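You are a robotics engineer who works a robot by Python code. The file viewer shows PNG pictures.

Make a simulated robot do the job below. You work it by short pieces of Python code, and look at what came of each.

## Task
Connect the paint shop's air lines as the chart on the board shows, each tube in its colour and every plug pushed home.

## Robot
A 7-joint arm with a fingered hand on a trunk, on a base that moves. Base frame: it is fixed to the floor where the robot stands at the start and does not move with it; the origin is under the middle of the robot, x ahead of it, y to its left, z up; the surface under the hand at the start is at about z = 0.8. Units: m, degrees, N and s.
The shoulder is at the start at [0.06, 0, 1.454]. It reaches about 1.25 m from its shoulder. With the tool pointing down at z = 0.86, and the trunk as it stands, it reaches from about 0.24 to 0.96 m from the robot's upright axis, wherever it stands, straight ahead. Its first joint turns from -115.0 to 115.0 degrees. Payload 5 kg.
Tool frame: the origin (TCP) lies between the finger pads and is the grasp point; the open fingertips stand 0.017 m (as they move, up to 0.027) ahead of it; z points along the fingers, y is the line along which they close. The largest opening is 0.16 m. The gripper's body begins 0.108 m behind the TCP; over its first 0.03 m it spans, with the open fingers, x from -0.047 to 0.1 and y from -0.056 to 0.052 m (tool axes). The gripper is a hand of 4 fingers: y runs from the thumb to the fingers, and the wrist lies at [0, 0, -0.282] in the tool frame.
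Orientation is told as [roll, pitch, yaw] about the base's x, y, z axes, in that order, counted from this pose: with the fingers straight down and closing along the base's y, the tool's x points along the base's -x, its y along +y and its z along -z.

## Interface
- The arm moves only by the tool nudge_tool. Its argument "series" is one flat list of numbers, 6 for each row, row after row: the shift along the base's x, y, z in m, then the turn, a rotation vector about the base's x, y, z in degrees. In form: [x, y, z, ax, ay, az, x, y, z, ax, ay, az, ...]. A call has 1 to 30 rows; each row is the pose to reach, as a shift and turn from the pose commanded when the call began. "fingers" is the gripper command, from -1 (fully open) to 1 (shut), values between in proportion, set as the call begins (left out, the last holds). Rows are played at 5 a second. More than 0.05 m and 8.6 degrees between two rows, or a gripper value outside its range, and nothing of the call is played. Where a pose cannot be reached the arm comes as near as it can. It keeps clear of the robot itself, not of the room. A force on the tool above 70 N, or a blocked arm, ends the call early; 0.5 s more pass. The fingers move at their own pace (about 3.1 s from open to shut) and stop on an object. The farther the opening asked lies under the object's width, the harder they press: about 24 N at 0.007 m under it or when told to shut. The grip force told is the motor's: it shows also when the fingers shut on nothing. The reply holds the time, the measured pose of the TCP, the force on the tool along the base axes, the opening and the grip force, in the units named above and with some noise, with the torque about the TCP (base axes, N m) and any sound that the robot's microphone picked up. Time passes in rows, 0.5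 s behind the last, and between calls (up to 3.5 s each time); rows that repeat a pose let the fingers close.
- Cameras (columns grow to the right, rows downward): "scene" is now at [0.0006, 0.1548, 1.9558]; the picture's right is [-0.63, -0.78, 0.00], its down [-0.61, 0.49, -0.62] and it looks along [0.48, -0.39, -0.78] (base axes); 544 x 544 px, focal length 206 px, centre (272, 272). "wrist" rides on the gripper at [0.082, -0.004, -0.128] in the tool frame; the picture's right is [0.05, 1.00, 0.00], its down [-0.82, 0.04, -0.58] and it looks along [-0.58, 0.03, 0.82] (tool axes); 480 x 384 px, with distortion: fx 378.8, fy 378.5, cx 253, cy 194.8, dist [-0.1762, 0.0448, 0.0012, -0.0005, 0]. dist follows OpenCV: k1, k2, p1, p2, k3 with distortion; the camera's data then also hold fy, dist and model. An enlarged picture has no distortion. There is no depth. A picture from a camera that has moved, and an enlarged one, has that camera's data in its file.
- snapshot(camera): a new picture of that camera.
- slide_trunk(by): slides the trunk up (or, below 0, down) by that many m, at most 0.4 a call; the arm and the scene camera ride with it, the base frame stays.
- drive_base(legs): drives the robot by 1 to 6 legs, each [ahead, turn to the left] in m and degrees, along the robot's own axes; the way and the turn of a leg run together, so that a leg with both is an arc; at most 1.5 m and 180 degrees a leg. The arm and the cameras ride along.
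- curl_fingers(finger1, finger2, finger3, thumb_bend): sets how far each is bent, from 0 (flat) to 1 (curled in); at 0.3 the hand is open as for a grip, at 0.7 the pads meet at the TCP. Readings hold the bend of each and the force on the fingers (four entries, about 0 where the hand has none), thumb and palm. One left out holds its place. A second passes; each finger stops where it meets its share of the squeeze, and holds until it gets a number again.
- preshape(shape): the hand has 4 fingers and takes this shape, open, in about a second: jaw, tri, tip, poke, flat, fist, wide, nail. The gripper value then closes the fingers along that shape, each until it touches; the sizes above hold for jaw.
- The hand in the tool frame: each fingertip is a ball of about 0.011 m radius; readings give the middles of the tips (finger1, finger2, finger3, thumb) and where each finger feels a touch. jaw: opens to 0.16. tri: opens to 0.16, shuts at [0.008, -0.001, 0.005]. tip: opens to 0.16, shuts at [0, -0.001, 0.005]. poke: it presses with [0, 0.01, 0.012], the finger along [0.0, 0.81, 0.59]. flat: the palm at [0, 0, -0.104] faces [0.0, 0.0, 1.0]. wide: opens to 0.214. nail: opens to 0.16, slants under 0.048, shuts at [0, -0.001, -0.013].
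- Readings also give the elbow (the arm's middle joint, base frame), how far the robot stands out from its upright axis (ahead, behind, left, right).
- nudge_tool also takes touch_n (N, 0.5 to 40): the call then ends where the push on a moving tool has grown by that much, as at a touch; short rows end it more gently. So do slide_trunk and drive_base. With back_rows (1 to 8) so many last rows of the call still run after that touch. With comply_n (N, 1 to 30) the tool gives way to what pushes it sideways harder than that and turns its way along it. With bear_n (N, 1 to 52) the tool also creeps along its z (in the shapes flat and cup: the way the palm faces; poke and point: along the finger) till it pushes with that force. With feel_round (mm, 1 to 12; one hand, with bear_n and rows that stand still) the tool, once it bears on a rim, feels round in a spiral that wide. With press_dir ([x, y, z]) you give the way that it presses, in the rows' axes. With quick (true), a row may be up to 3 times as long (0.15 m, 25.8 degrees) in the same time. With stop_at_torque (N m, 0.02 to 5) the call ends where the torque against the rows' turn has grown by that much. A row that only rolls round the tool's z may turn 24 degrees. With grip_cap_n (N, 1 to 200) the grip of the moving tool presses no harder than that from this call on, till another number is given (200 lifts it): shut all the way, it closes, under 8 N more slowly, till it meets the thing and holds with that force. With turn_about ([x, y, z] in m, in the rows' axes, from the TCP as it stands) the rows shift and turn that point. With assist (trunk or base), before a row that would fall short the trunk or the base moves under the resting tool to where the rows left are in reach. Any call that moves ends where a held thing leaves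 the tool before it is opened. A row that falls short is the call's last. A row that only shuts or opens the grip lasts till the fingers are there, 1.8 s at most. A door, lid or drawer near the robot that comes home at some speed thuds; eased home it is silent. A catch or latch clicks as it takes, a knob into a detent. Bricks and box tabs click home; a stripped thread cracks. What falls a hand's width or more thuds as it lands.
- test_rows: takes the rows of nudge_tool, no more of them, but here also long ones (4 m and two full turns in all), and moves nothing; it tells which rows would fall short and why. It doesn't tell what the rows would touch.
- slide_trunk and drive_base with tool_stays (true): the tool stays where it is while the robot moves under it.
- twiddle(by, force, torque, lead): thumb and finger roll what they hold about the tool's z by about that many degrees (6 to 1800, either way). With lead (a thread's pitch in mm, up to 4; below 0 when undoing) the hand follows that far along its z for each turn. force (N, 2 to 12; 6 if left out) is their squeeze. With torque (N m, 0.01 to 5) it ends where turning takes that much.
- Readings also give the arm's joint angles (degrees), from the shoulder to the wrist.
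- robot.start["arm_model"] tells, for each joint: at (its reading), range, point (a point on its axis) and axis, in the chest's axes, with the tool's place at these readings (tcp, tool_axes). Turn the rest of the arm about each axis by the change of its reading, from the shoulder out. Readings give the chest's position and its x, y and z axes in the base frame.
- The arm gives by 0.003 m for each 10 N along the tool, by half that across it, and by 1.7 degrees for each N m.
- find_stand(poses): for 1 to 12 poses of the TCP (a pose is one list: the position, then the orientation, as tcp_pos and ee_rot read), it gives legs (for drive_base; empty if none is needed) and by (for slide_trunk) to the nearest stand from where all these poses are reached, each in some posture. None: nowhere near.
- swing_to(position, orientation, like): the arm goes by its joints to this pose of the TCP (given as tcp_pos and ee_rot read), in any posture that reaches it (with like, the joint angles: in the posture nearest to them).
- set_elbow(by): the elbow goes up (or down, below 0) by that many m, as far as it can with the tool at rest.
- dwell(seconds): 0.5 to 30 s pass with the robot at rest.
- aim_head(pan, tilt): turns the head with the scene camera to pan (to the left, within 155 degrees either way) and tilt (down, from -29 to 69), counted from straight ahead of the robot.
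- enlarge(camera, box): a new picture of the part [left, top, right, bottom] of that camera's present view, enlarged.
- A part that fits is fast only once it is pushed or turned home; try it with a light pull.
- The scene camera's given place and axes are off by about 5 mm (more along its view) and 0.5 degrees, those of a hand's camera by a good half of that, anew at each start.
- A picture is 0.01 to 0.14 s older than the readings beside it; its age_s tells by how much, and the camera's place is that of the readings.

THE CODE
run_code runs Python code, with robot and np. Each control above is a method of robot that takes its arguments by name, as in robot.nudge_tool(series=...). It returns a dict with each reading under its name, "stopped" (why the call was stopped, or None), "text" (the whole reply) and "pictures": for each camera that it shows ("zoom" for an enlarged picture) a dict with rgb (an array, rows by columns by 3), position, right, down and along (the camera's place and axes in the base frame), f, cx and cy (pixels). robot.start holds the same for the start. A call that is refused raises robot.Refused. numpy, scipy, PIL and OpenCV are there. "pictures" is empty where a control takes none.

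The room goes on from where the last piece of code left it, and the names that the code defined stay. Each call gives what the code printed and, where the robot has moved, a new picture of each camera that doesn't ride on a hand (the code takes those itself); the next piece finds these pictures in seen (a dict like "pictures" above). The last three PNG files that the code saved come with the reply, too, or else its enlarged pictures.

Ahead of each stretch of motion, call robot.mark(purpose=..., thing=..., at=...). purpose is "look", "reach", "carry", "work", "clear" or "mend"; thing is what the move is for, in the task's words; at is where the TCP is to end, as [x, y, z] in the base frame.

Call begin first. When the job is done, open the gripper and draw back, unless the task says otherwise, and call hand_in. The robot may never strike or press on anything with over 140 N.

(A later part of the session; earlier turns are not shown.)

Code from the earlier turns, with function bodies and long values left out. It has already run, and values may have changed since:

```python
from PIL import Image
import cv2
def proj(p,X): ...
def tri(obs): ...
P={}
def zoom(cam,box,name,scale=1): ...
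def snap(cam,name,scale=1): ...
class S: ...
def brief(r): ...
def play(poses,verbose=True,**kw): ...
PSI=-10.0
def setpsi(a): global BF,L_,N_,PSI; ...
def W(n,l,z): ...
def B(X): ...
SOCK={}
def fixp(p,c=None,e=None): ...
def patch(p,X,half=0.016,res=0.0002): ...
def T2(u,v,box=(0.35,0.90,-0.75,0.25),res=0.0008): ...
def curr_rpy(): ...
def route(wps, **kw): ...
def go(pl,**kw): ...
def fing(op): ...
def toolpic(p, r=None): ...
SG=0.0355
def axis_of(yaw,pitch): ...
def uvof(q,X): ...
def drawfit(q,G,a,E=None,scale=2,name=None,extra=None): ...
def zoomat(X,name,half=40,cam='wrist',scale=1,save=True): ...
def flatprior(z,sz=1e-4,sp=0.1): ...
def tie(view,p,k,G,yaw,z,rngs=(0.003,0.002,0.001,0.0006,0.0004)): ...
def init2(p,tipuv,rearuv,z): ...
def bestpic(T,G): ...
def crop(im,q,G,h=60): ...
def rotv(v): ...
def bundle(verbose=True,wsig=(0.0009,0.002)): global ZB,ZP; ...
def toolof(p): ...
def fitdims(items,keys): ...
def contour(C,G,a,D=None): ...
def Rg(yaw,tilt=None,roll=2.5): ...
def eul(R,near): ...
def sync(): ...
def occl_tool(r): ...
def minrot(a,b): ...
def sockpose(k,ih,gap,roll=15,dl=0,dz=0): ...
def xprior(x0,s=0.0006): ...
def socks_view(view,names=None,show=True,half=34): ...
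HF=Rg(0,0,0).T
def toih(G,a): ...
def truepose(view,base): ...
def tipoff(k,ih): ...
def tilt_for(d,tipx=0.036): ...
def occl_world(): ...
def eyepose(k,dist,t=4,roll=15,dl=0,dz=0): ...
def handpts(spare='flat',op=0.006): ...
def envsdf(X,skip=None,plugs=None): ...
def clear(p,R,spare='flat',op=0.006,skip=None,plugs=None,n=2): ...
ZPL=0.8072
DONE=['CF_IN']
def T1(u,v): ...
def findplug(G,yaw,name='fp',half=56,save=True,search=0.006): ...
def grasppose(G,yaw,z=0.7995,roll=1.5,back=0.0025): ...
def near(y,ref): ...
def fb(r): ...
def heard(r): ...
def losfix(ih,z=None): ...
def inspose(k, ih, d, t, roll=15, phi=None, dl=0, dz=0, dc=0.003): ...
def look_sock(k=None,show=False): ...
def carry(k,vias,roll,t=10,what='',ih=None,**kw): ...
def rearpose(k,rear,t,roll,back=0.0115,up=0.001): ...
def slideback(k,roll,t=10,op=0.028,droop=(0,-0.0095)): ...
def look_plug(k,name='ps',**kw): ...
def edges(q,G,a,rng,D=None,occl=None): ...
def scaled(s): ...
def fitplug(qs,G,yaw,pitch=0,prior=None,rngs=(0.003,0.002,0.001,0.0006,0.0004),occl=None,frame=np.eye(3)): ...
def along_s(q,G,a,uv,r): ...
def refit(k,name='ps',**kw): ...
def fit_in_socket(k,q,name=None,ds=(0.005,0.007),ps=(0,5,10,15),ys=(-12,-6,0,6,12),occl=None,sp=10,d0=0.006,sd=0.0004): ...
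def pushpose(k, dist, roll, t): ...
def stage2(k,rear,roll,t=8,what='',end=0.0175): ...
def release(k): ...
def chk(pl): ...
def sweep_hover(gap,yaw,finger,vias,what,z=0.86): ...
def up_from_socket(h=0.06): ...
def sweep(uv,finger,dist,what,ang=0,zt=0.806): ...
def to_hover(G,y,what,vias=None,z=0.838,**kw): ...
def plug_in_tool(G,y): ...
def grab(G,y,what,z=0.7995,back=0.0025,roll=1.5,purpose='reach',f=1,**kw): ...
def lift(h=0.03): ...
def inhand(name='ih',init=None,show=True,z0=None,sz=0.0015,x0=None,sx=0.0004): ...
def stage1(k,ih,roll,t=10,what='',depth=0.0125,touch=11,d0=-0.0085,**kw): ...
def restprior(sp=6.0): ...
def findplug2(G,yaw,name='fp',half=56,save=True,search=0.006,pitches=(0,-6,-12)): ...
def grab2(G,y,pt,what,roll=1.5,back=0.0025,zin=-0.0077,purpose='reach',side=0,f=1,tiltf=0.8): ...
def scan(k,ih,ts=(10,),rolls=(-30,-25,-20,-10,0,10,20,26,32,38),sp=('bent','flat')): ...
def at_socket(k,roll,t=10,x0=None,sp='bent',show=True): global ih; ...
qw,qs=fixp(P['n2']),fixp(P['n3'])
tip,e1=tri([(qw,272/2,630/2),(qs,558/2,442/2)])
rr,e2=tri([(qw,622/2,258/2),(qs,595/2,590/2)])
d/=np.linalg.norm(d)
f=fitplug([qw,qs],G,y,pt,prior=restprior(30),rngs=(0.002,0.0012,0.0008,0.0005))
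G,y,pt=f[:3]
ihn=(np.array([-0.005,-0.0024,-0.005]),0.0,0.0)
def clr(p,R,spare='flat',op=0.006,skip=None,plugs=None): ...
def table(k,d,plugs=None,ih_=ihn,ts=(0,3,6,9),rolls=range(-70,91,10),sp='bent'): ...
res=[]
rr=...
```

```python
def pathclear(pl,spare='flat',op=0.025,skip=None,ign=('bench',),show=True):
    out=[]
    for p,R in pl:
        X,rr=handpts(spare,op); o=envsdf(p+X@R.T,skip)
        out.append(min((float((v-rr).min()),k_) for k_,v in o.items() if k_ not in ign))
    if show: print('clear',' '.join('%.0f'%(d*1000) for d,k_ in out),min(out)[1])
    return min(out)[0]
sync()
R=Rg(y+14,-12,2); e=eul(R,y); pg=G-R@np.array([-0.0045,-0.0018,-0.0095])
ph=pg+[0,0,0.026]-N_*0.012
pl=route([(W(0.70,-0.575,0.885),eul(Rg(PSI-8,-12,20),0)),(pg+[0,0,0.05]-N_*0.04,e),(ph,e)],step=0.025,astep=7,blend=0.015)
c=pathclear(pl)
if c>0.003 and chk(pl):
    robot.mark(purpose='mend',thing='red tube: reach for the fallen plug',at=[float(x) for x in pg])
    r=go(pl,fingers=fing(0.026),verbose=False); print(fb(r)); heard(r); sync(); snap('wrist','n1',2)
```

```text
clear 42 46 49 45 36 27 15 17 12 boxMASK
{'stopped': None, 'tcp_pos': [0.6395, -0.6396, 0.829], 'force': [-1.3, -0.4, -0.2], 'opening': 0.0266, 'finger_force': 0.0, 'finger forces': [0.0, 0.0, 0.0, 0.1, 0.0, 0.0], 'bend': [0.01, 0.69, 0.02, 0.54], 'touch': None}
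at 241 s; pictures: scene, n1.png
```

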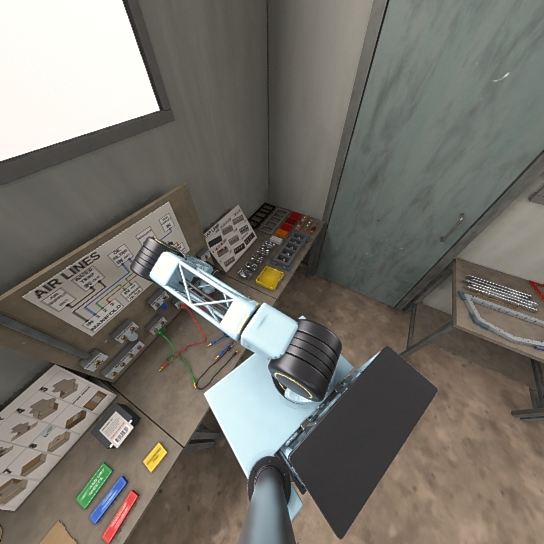

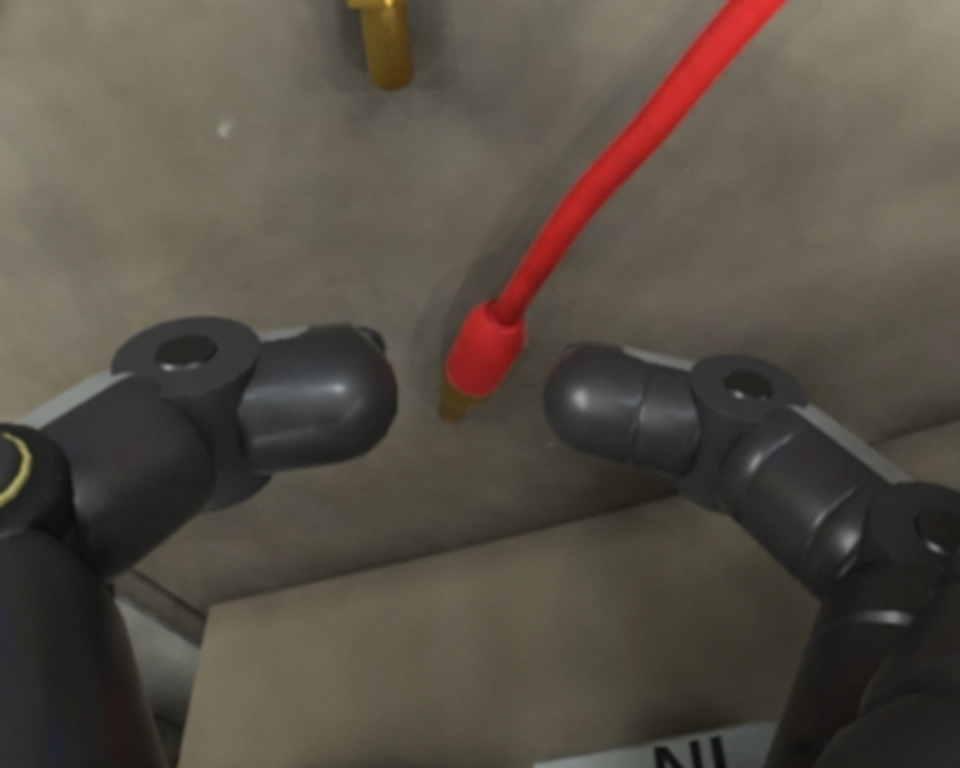

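```python
sync()
def refine(G,y,pt,name='fp',half=56,sp=15):
    q=fixp(zoomat(G+axis_of(y,pt)*0.008,name,half,save=False)); oc=occl_world(); best=None
    for dx in(-0.003,0,0.003):
        for dy_ in(-0.003,0,0.003):
            pri=lambda g,yy,pp:[restprior()(g,yy,pp)[0],(pp-pt)/sp]
            f=fitplug([q],G+axis_of(y,0)*dx+axis_of(y+90,0)*dy_,y,pt,prior=pri,occl=oc,rngs=(0.002,0.0012,0.0008,0.0005)); s=f[4][0][2].sum()*f[3]
            if best is None or s>best[0]: best=(s,f)
    G,y,p,inl,E=best[1]; print('plug',B(G),'yaw %.1f pitch %.1f inl %.2f score %.0f'%(y-PSI,p,inl,best[0])); drawfit(q,G,axis_of(y,p),E[0],2,name); return G,y,p
G2,y2,pt2=refine(G,y,pt,sp=2)
if np.linalg.norm(G2-G)<0.004:
    R=Rg(y2+14,-12,2); e=eul(R,y2); pg=G2-R@np.array([-0.0045,-0.0018,-0.0095])
    pl=route([(pg+[0,0,0.012]-N_*0.002,e),(pg+[0,0,0.002],e)],step=0.008,blend=0.003)+[(pg,R)]
    pathclear(pl)
    r=go(pl,touch_n=7,verbose=False); print(fb(r))
    if not r['stopped']:
        r=play([(pg,R)],fingers=1,verbose=False); print(fb(r)); sync(); S.g0=S.R.T@(G2-S.p); print(S.g0*1000)
    snap('wrist','n1',2); zoom('wrist',[150,136,320,272],'n2',2)
```

```text
plug [ 0.7503 -0.5302  0.8127] yaw -39.2 pitch -15.0 inl 0.94 score 50
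clear 10 6 3 3 3 4 boxMASK
{'stopped': None, 'tcp_pos': [0.6514, -0.6406, 0.8036], 'force': [-0.5, -0.5, -0.2], 'opening': 0.0266, 'finger_force': 0.0, 'finger forces': [0.1, 0.1, 0.1, 0.0, 0.0, 0.1], 'bend': [0.01, 0.69, 0.02, 0.54], 'touch': None}
{'stopped': None, 'tcp_pos': [0.6516, -0.6403, 0.8038], 'force': [0.2, -0.3, 1.4], 'opening': 0.0095, 'finger_force': 23.9, 'finger forces': [1.3, 18.8, 0.1, 0.0, 18.8, 0.0], 'bend': [0.1, 0.74, 0.12, 0.58], 'touch': [[0.032, 0.1143, 0.0019], [0.0017, 0.0059, -0.0139], None, [-0.0006, -0.0075, -0.0142]]}
[ -4.7637  -4.4461 -10.6114]
at 244 s; pictures: scene, fp.png, n1.png, n2.png
```

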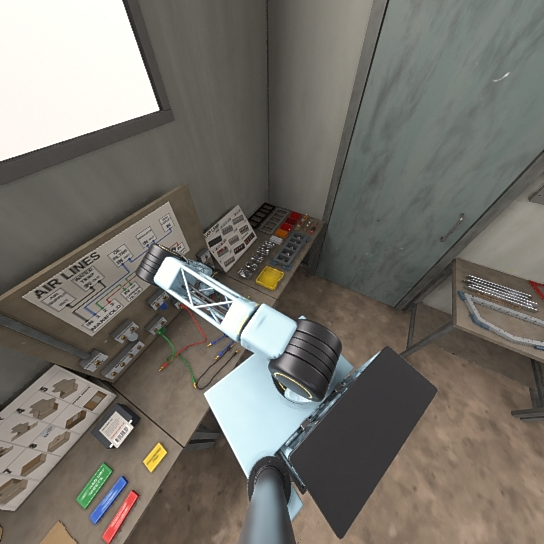

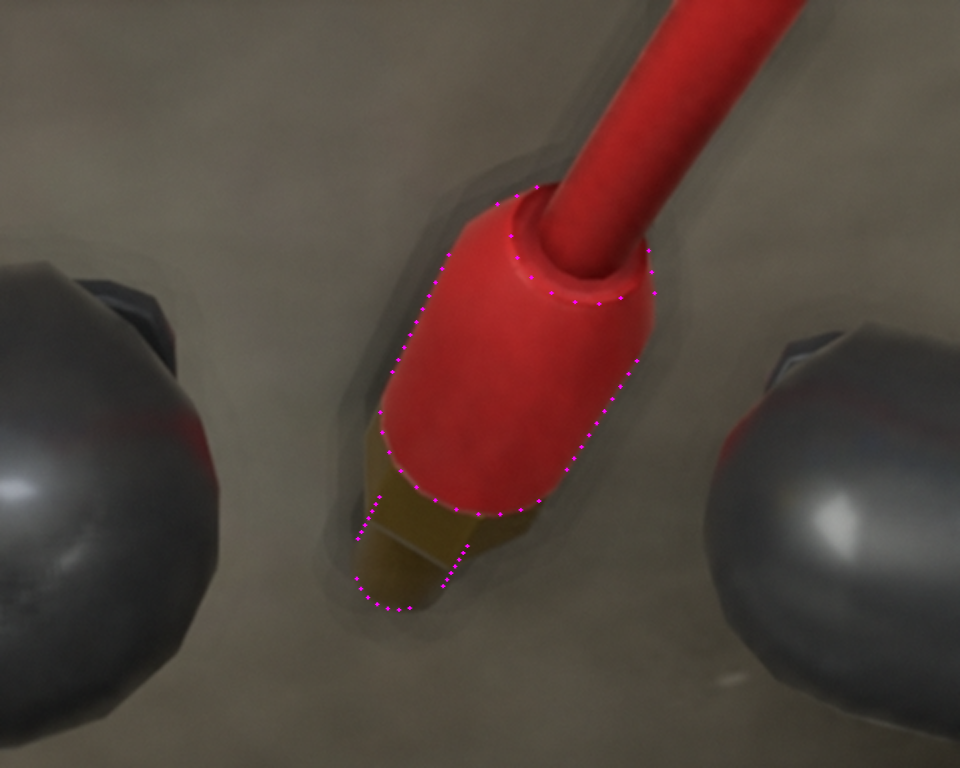

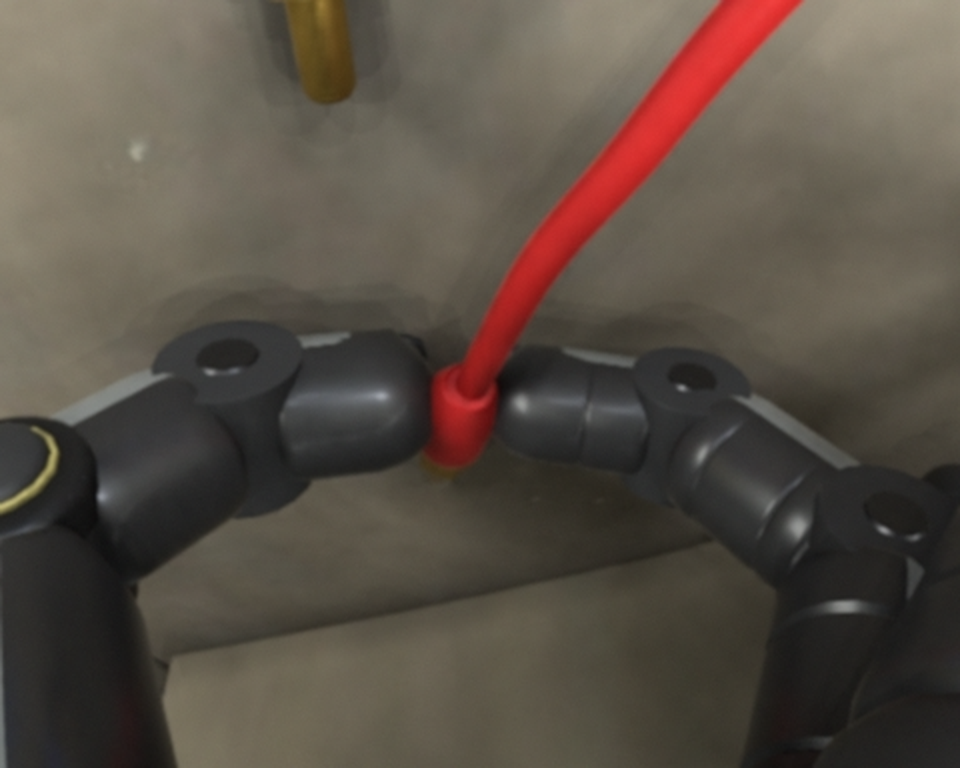

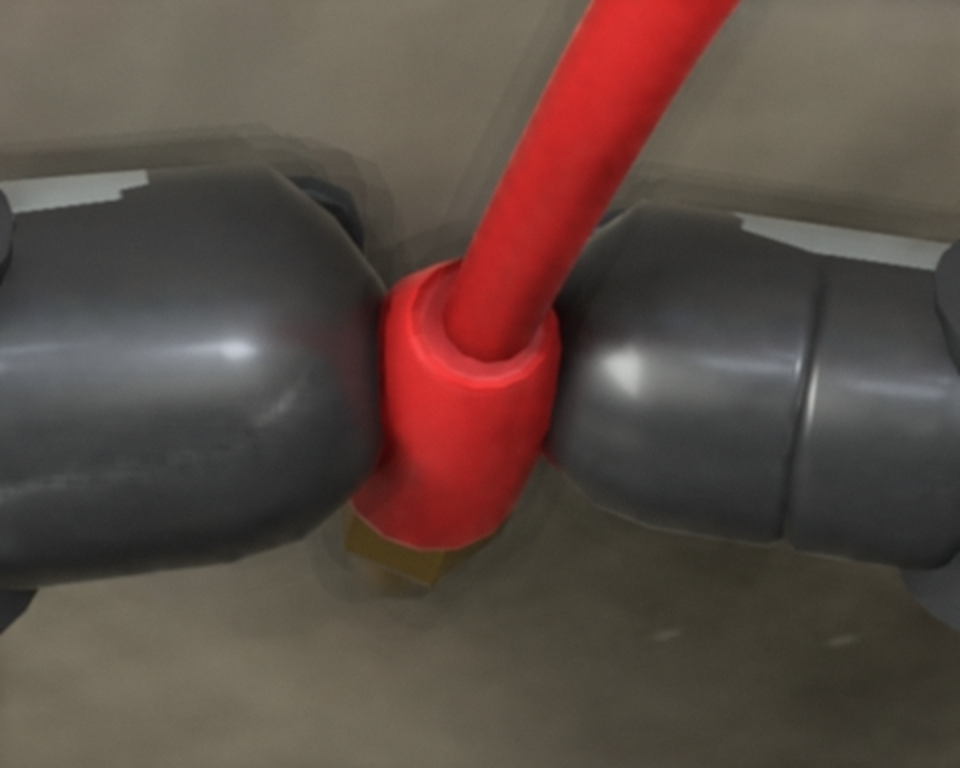

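```python
def inhand(name='ih',init=None,show=True,sG=(0.003,0.003,0.0015),sp=8,tries=True):
    p=robot.enlarge(camera='wrist',box=[150,136,320,272])['pictures']['zoom']; P[name]=p; q=toolpic(p); oc=occl_tool(S.last); best=None
    G0,y0,p0=init
    pri=lambda g,y,pp:list((g-G0)/np.array(sG))+[(pp-p0)/sp]
    starts=[(G0,y0,p0)]
    if tries: starts+=[(G0+[dx,0,0],y0+dy,p0+dp) for dx,dy,dp in[(-.002,0,0),(.002,0,0),(0,-5,0),(0,5,0),(0,0,-6),(0,0,6),(0,5,6),(0,-5,-6),(0,5,-6),(0,-5,6)]]
    for g,y,pp in starts:
        f=fitplug([q],g,y,pp,prior=pri,occl=oc,frame=HF,rngs=(0.0015,0.001,0.0006,0.0004)); s=f[4][0][2].sum()*f[3]
        if best is None or s>best[0]: best=(s,f,S.rs)
    G,y,pp,inl,E=best[1]; print('in hand G',(G*1000).round(1),'yaw %.1f pitch %.1f inl %.2f score %.0f scale %.3f'%(y,pp,inl,best[0],best[2]))
    if show: drawfit(q,G,HF@axis_of(y,pp),E[0],2,name)
    S.ihq=(inl,best[0]); return G,y,pp
ih=inhand('ih0',init=(np.array([-0.0047,-0.002,-0.011]),-10,-28))
sync(); e=curr_rpy()
robot.mark(purpose='mend',thing='red tube: plug back to sander outlet',at=[float(x) for x in W(0.70,-0.57,0.87)])
pl=route([(S.p+[0,0,0.012]-N_*0.004,e),(S.p+[0,0,0.035]-N_*0.03,e),(W(0.70,-0.56,0.87),eul(Rg(PSI-12,-20,6),e[2]))],step=0.014,astep=5,blend=0.008)
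pathclear(pl,'bent',0.0095)
r=go(pl,verbose=False); print(fb(r)); heard(r)
ih=inhand('ih',init=ih); snap('wrist','n1',2)
```

```text
in hand G [ -4.7  -3.2 -13.8] yaw -3.9 pitch -33.9 inl 0.82 score 30 scale 1.010
clear 6 9 15 22 26 31 35 42 45 boxMASK
{'stopped': None, 'tcp_pos': [0.594, -0.6686, 0.8709], 'force': [-0.4, -0.3, 0.4], 'opening': 0.0079, 'finger_force': 24.3, 'finger forces': [0.0, 19.9, 0.0, 0.0, 19.7, 0.0], 'bend': [0.27, 0.74, 0.27, 0.58], 'touch': [None, [0.0006, 0.0057, -0.0125], None, [-0.0007, -0.0085, -0.0138]]}
in hand G [ -3.7  -2.3 -14. ] yaw -10.0 pitch -29.2 inl 0.88 score 31 scale 0.967
at 246 s; pictures: scene, ih0.png, ih.png, n1.png
```

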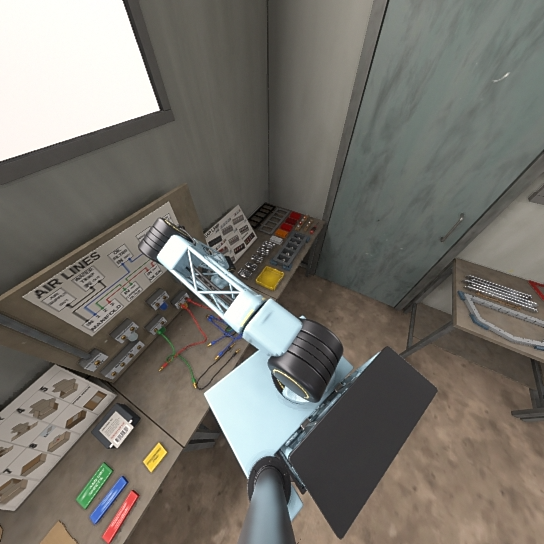

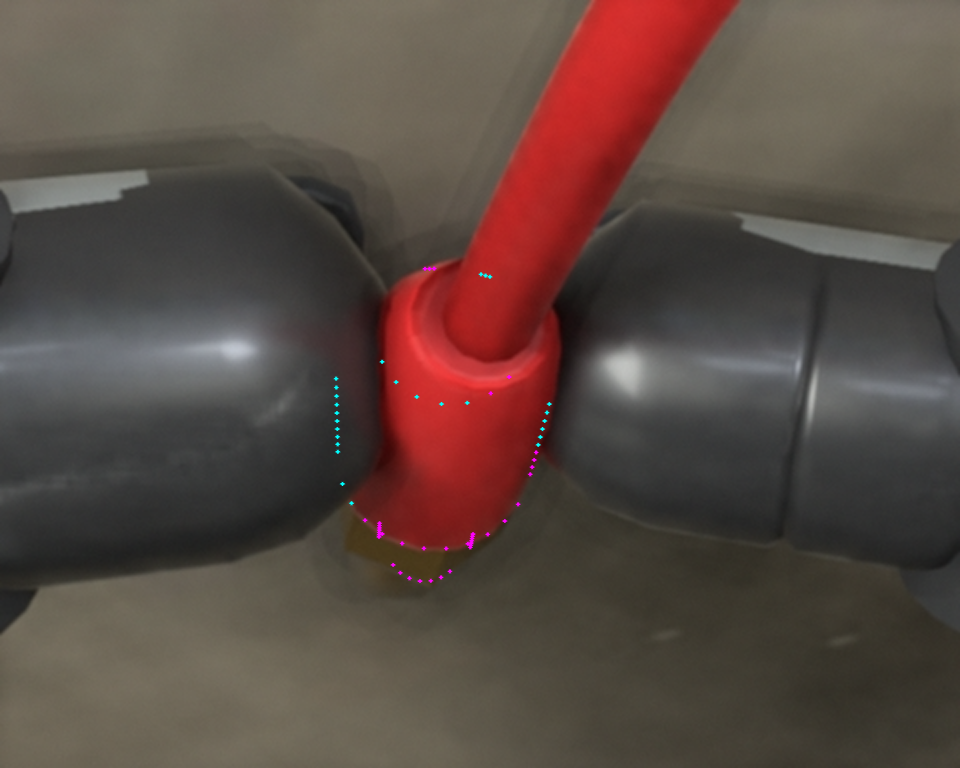

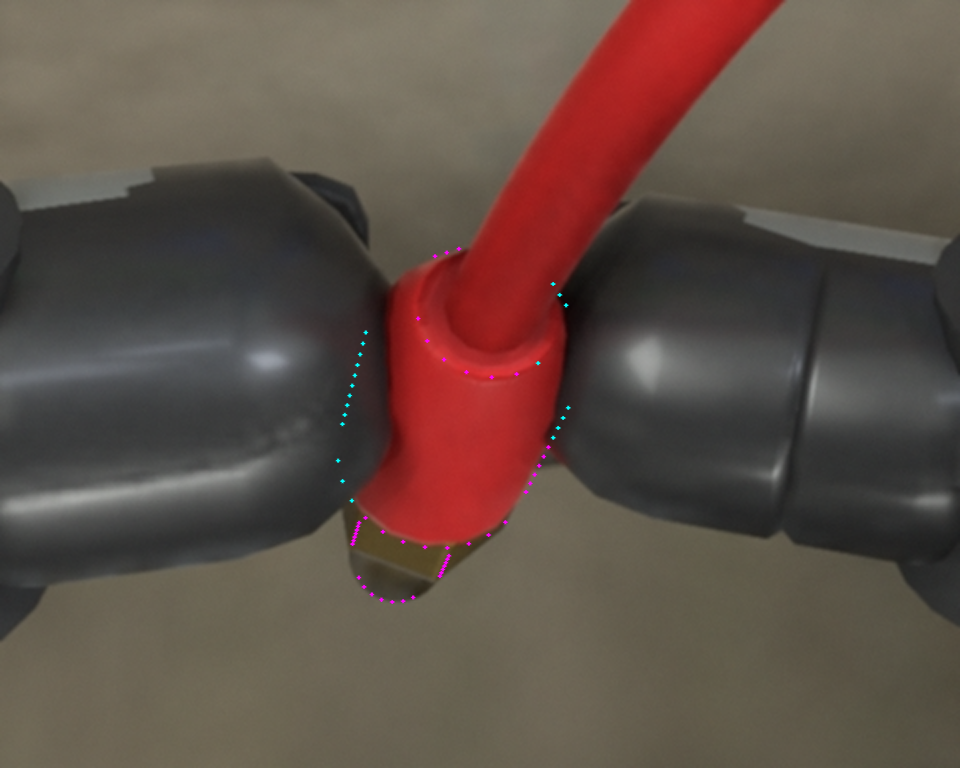

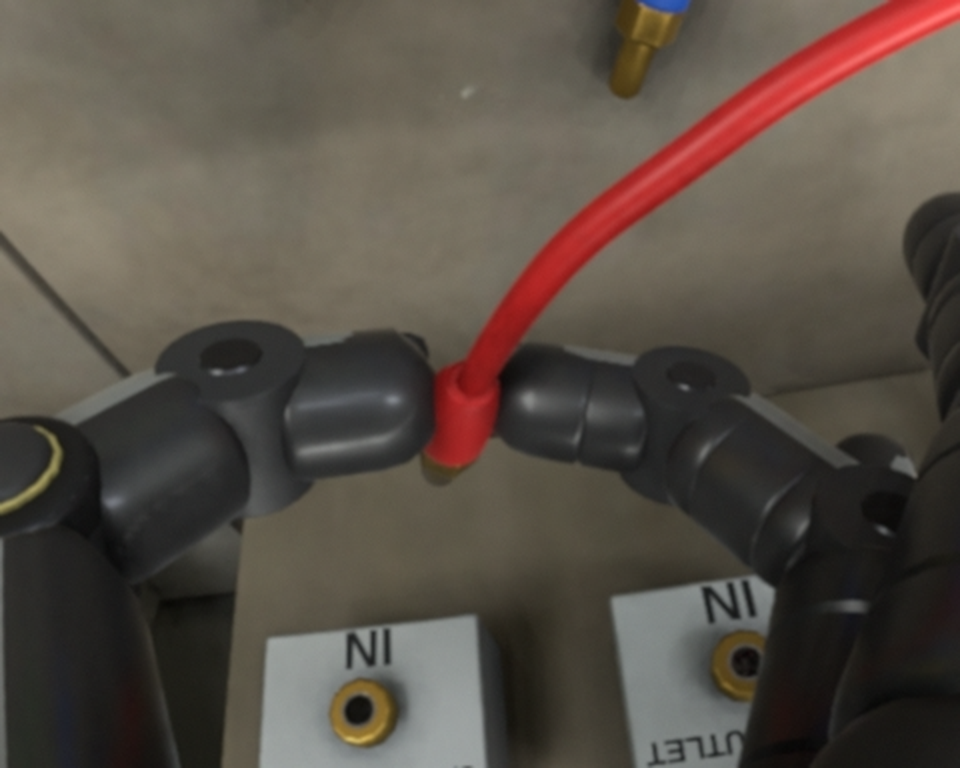

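```python
ih=(np.array([-0.0045,-0.0023,-0.0128]),ih[1],ih[2])
for ro in(0,8,16,24,30): print(ro,clear(*inspose('SAND',ih,0.019,0,ro),'bent',0.008,skip='SAND',n=3))
sync()
def carry(k,vias,roll,t=0,what='',ih=None,d=-0.011,purpose='carry',pre=0.04,sp='bent',**kw):
    sync()
    p1,R1=inspose(k,ih,d,t,roll); e1=eul(R1,vias[-1][1][2] if vias else curr_rpy()[2])
    kw=dict(dict(blend=0.03,astep=8.3,step=0.04),**kw)
    pl=route(vias+[(p1-N_*pre+[0,0,0.002],e1),(p1,e1)],**kw)
    if pathclear(pl,sp,0.008,skip=k,ign=())<0.001: return None
    if not chk(pl): return None
    robot.mark(purpose=purpose,thing=what,at=[float(x) for x in p1])
    r=go(pl,verbose=False); print(len(pl),brief(r)); heard(r); return r
r=carry('SAND',[],16,what='red tube: plug back to sander outlet',ih=ih,purpose='mend',pre=0.025,step=0.025,blend=0.015)
if r:
    print(fb(r)); look_sock(); ih=inhand('ih',init=ih,sG=(0.003,0.003,0.0008)); tipoff('SAND',ih); snap('wrist','n1',2)
    zoomat(S.p+N_*0.02,'n3',14,cam='scene',scale=2)
```

```text
0 bossMASK -9 boxMASK 0 bossSAND 8
8 bossMASK -8 boxMASK 0 bossSAND 8
16 boxMASK 0 bossMASK 4 bossSAND 8
24 boxMASK 2 bossSAND 8 boxSAND 14
30 bossSAND 8 boxMASK 9 boxSAND 14
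clear 42 40 43 31 24 bossMASK
5 {'stopped': None, 'clock': 247.8, 'tcp_pos': [0.6361, -0.7263, 0.9021], 'ee_rot': [16.3, -30.8, -8.8], 'force': [0.5, -0.6, 0.5], 'moment': [0.0, -0.02, -0.01], 'opening': 0.0078, 'finger_force': 24.4, 'joint angles': [-4.2, 80.4, -31.6, 82.4, -78.8, -56.5, -23.7]}
{'stopped': None, 'tcp_pos': [0.6361, -0.7263, 0.9021], 'force': [0.5, -0.6, 0.5], 'opening': 0.0078, 'finger_force': 24.4, 'finger forces': [0.0, 20.0, 0.0, 0.0, 19.8, 0.1], 'bend': [0.27, 0.74, 0.27, 0.58], 'touch': [None, [0.0005, 0.0064, -0.013], None, [-0.0012, -0.0081, -0.0138]]}
w025 [] [0. 0. 0.]
in hand G [ -5.   -2.2 -12.3] yaw -11.0 pitch -28.3 inl 0.90 score 32 scale 0.991
tip from mouth (n,l,z) mm [-10.6  -1.1  -0.2] plug yaw -1.2 pitch 0.7
at 248 s; pictures: scene, ih.png, n1.png, n3.png
```

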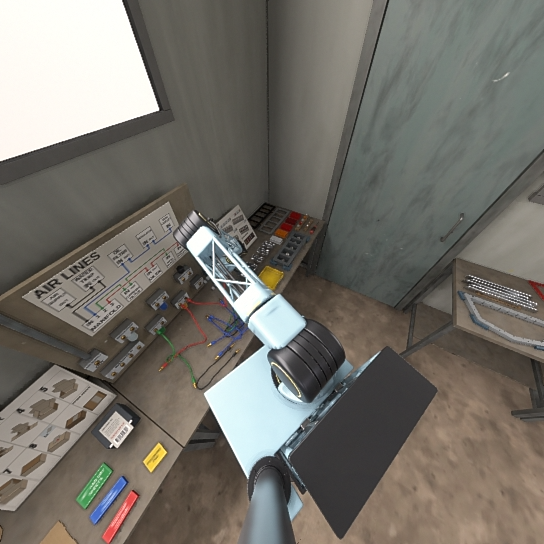

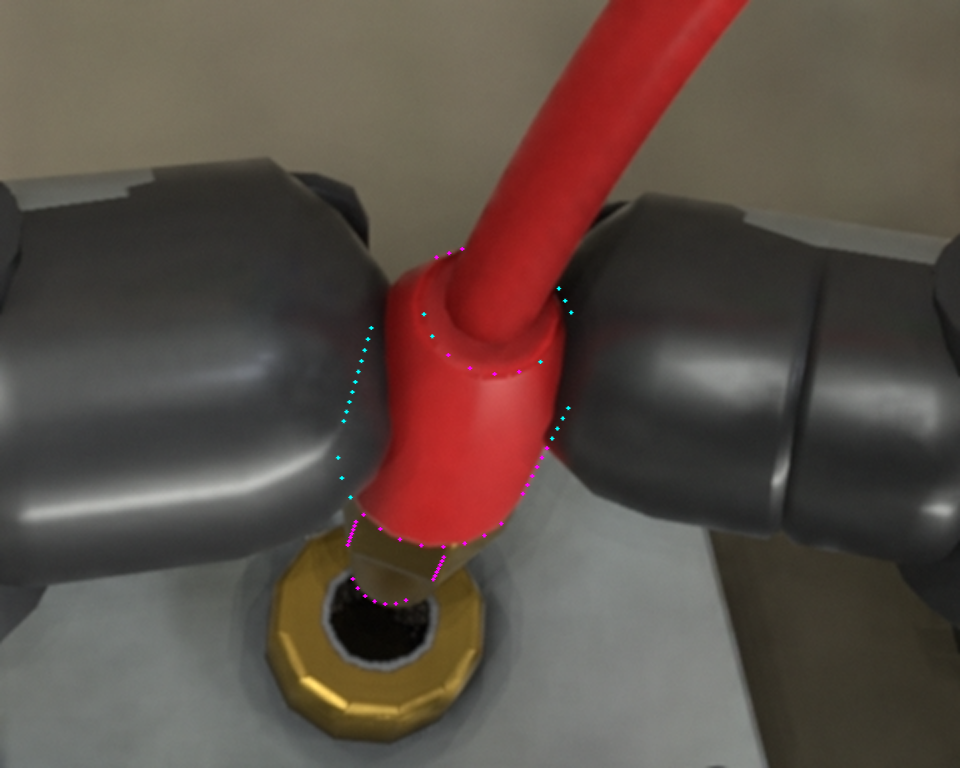

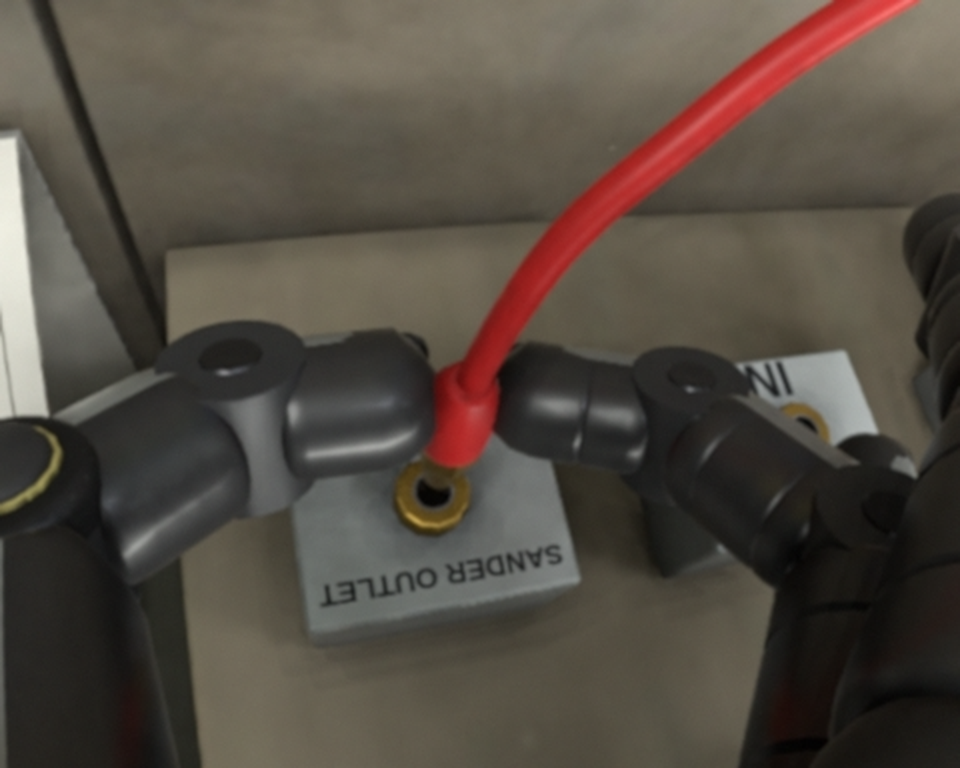

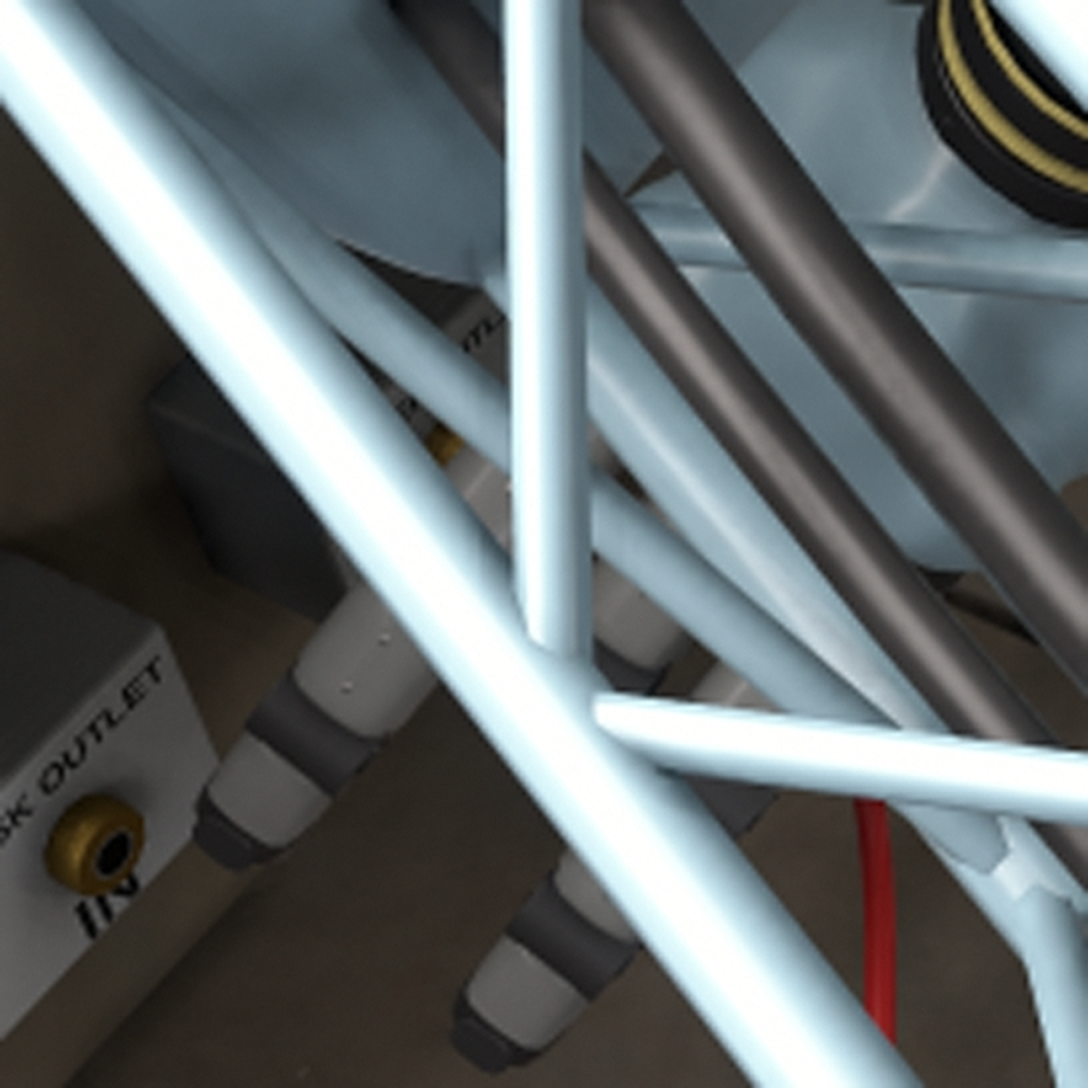

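```python
from scipy.ndimage import map_coordinates
def ringfind(p,X,half=0.012,res=0.0001,rng=0.003):
    q=fixp(p); im,Gd=patch(q,X,half,res)
    if im is None: return None
    b=cv2.GaussianBlur(im[...,2].astype(np.float32),(0,0),1.0); c0=half/res; A=np.linspace(0,2*np.pi,48,endpoint=False)
    def sc(ci,cj,r0):
        f=lambda r: map_coordinates(b,[ci[...,None]+r/res*np.sin(A),cj[...,None]+r/res*np.cos(A)],order=1)
        m=f(r0); v=(m-np.maximum(f(r0-0.0009),f(r0+0.0009)))/(m+8)
        return np.clip(v,0,0.6).mean(-1)
    g=np.arange(-rng,rng,0.0002)/res; I,J=np.meshgrid(c0+g,c0+g,indexing='ij'); s=sc(I,J,RRING); i,j=np.unravel_index(s.argmax(),s.shape); ci,cj=I[i,j],J[i,j]
    g=np.arange(-3,3.01,0.3); I,J=np.meshgrid(ci+g,cj+g,indexing='ij'); s=sc(I,J,RRING); w=np.clip(s-s.max()*0.93,0,None); ci,cj=(I*w).sum()/w.sum(),(J*w).sum()/w.sum()
    Xd=X+(half-cj*res)*L_+(half-ci*res)*np.array([0,0,1.])
    vis=cv2.resize(im,None,fx=3,fy=3); cv2.circle(vis,(int((cj*3+1)*16),int((ci*3+1)*16)),int(RRING/res*3*16),(0,255,0),1,cv2.LINE_AA,4)
    return proj(q,Xd),float(s.max()),vis,Xd
p=zoomat(SOCK['SAND'],'tmp',24,save=False)
for RRING in(0.0044,0.0046,0.0048,0.005,0.0052):
    f=ringfind(p,SOCK['SAND']); print(RRING,f[1],B(f[3]-SOCK['SAND'])*1000)
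RRING=0.0047; f=ringfind(p,SOCK['SAND']); Image.fromarray(f[2]).save('zz.png')
```

```text
0.0044 0.30121752619743347 [-0.     -1.1217  0.6268]
0.0046 0.43910279870033264 [ 0.     -0.7185  0.5966]
0.0048 0.45788702368736267 [ 0.     -0.6992  0.5382]
0.005 0.40784716606140137 [-0.     -0.615   0.4033]
0.0052 0.28778043389320374 [ 0.     -0.3388  0.1061]
at 248 s; pictures: zz.png
```

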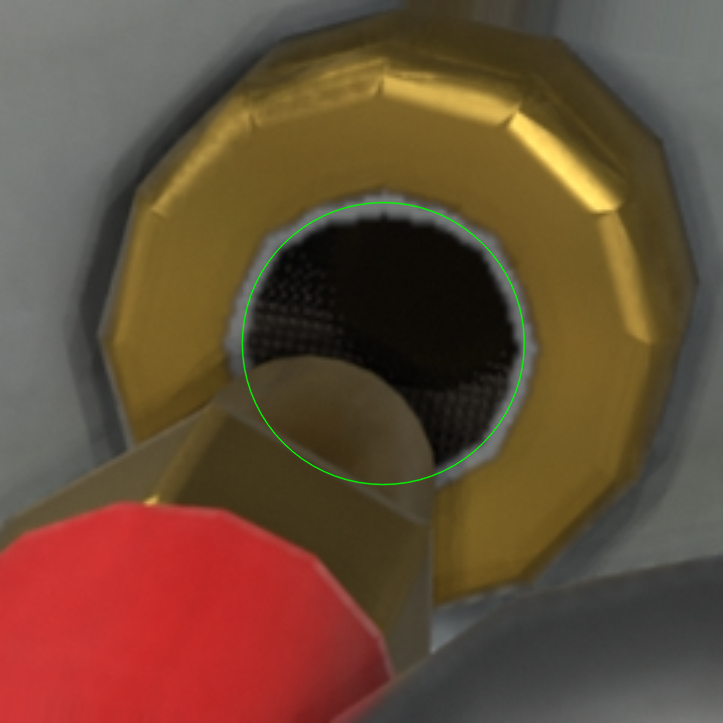

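```python
RRING=0.0048
def look_hole(k,save=None):
    sync(); p=zoomat(SOCK[k],'tmp',24,save=False); f=ringfind(p,SOCK[k])
    o=f[3]-SOCK[k]; print('hole',k,'score %.2f'%f[1],'offset',(B(o)*1000).round(1))
    if save: Image.fromarray(f[2]).save(save+'.png')
    if f[1]>0.15: S.p=S.p-o; S.off=o
    else: S.p=S.p-getattr(S,'off',0)
    return f[1]
k='SAND'; look_hole(k); tipoff(k,ih)
robot.mark(purpose='work',thing='red tube: plug into sander outlet',at=[float(x) for x in inspose(k,ih,0.017,0,28)[0]])
pl=[inspose(k,ih,d/1000,0,ro) for d,ro in[(-9,20),(-7,24),(-5,27),(-3,28),(-1,28),(1,28),(3,28),(5,28),(7,28),(9,28),(11,28),(13,28),(15,28),(17,28),(19,28)]]
pathclear(pl,'bent',0.008,skip=k)
r=play(pl,touch_n=6,verbose=False); print(fb(r)); heard(r)
sync(); S.p=S.p-S.off; ih1=inhand('ih',init=ih,sG=(0.002,0.002,0.0008)); tipoff(k,ih1)
```

```text
hole SAND score 0.46 offset [ 0.  -0.7  0.5]
tip from mouth (n,l,z) mm [-10.7  -0.5  -0.8] plug yaw -1.3 pitch 0.7
clear 27 29 28 27 25 23 21 19 17 16 14 12 11 9 7 boxMASK
{'stopped': "stopped in row 12: the force on the tool changed by as much as was asked; the commanded pose now lies on the row's line, as far along as the tool got", 'tcp_pos': [0.6548, -0.7283, 0.9052], 'force': [2.2, -1.2, 0.2], 'opening': 0.0082, 'finger_force': 24.1, 'finger forces': [0.1, 20.9, 0.0, 0.0, 21.5, 0.0], 'bend': [0.27, 0.74, 0.27, 0.58], 'touch': [None, [0.0011, 0.0061, -0.0137], None, [-0.0019, -0.0077, -0.0138]]}
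in hand G [ -4.7  -2.4 -13. ] yaw -10.0 pitch -29.3 inl 0.87 score 30 scale 1.001
tip from mouth (n,l,z) mm [ 6.9  1.3 -0.7] plug yaw 1.2 pitch -0.7
at 251 s; pictures: scene, ih.png
```

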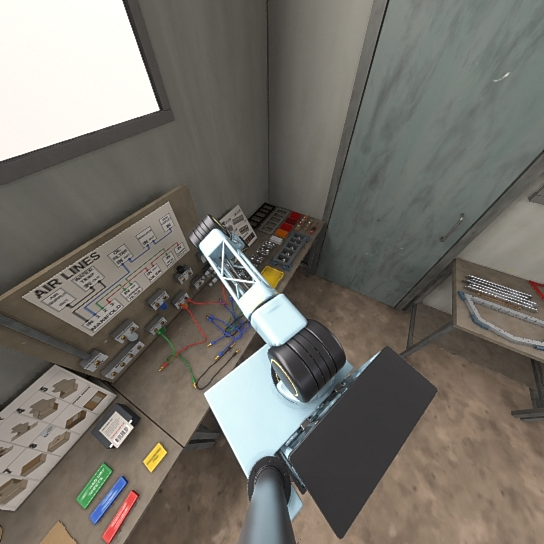

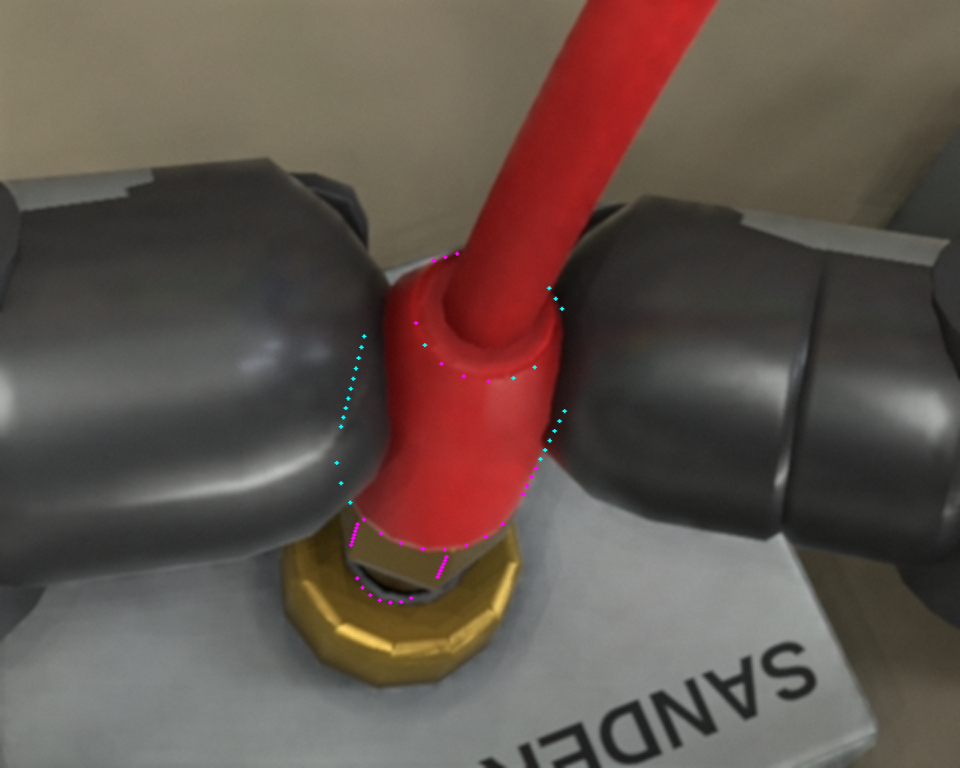

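```python
p0,R0_=S.p.copy(),S.R.copy()
r=play([(p0+N_*d/1000,R0_) for d in (2,4,6,8,9.5)],touch_n=30,verbose=False); print(fb(r),(B(np.array(r['tcp_pos'])-p0-S.off)*1000).round(1)); heard(r)
if not r['stopped'] and 'snap' not in r['text']:
    r=play([(p0+N_*d/1000,R0_) for d in (11.5,13.5,15.5,17)],touch_n=22,verbose=False); print(fb(r),(B(np.array(r['tcp_pos'])-p0-S.off)*1000).round(1)); heard(r)
zoom('wrist',[150,136,320,272],'n2',2)
```

```text
{'stopped': None, 'tcp_pos': [0.6585, -0.7297, 0.9062], 'force': [-9.6, 1.6, -0.5], 'opening': 0.0088, 'finger_force': 24.2, 'finger forces': [0.0, 21.8, 0.1, 0.0, 21.3, 0.1], 'bend': [0.27, 0.74, 0.27, 0.58], 'touch': [None, [0.0016, 0.0055, -0.0133], None, [-0.0016, -0.0083, -0.0153]]} [ 1.9 -1.4  3. ]
{'stopped': None, 'tcp_pos': [0.6633, -0.7321, 0.9047], 'force': [-14.3, 4.1, -0.4], 'opening': 0.0089, 'finger_force': 23.7, 'finger forces': [0.0, 23.3, 0.0, 0.0, 21.6, 0.0], 'bend': [0.27, 0.74, 0.27, 0.58], 'touch': [None, [0.001, 0.0063, -0.0133], None, [-0.0011, -0.0086, -0.0149]]} [ 7.1 -3.   1.5]
['heard: snap']
at 254 s; pictures: scene, n2.png
```

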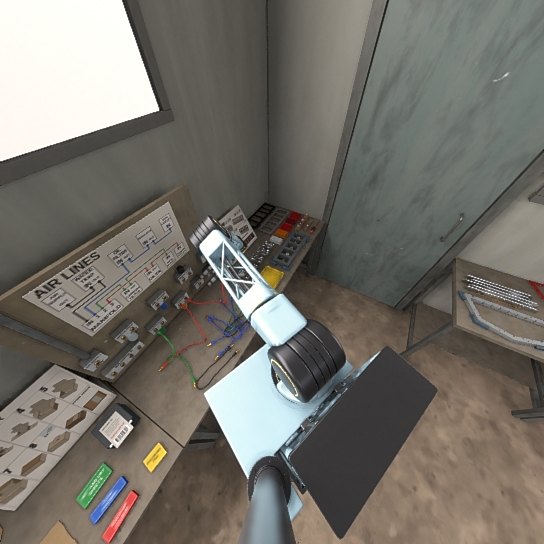

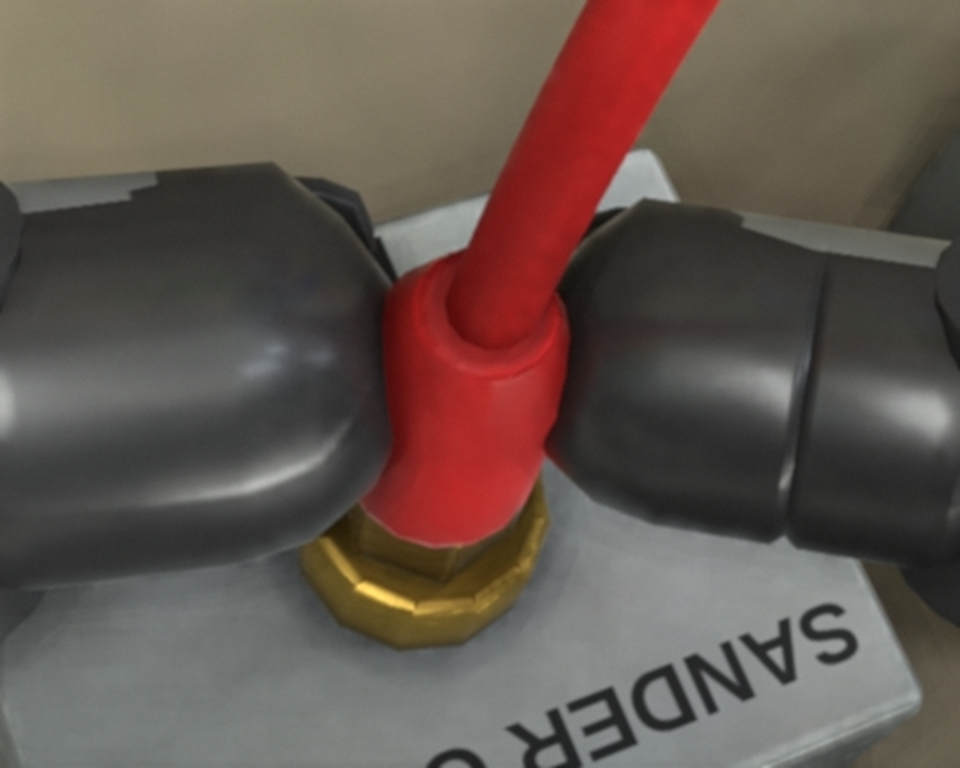

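```python
DONE.append('SAND')
def release2(name,op=0.03,back=0.004):
    sync(); p=S.p-N_*back-S.R[:,2]*0.035
    robot.mark(purpose='clear',thing='plug seated in '+name,at=[float(x) for x in p])
    pl=[(S.p-N_*0.002,S.R),(S.p-N_*0.002,S.R),(S.p-N_*0.003,S.R)]+[(S.p-N_*back-S.R[:,2]*d,S.R) for d in(0.005,0.016,0.035)]
    r=play(pl,fingers=fing(op),verbose=False); print(fb(r)); heard(r); return r
release2('sander outlet')
zoom('wrist',[140,120,330,272],'n2',2)
G=W(0.683,-0.068,ZPL); y=82+PSI
def to_hover(G,y,what,vias=None,z=0.84,tilt=0,roll=1.5,purpose='reach',op=0.025,back=0.005,**kw):
    y=near(y,vias[-1][1][2] if vias else curr_rpy()[2]); R=Rg(y,tilt,roll); e=eul(R,y); pg=G-R@np.array([-back,-0.0018,-0.0077]); p=pg.copy(); p[2]+=z-0.7995
    pl=route((vias or [])+[(p+[0,0,0.05],e),(p,e)],**dict(dict(step=0.042,astep=8.3,blend=0.03),**kw))
    if pathclear(pl)<0.002 or not chk(pl): return None
    robot.mark(purpose=purpose,thing=what,at=[float(x) for x in pg])
    r=go(pl,fingers=fing(op),verbose=False); print(len(pl),brief(r)); heard(r); sync(); snap('wrist','n1',2); return r
r=to_hover(G,y,'first red tube: loose plug',vias=[(W(0.66,-0.56,1.02),[15,-15,0]),(W(0.62,-0.30,1.04),[5,-3,40]),(W(0.65,-0.10,0.97),[1.5,0,70])])
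```

```text
{'stopped': None, 'tcp_pos': [0.6477, -0.7424, 0.9325], 'force': [0.1, -0.2, 0.4], 'opening': 0.0309, 'finger_force': 0.0, 'finger forces': [0.0, 0.0, 0.0, 0.0, 0.0, 0.0], 'bend': [0.05, 0.67, 0.03, 0.52], 'touch': None}
clear 26 47 75 107 110 116 110 103 103 109 103 88 78 78 75 61 53 34 28 33 plugSAND
20 {'stopped': None, 'clock': 259.9, 'tcp_pos': [0.663, -0.1849, 0.8405], 'ee_rot': [2.0, 0.0, 72.7], 'force': [0.6, -0.6, 0.3], 'moment': [-0.02, -0.03, -0.04], 'opening': 0.0246, 'finger_force': 0.0, 'joint angles': [-60.6, 79.7, -31.8, 90.8, -109.6, -34.8, -27.7]}
at 260 s; pictures: scene, n2.png, n1.png
```

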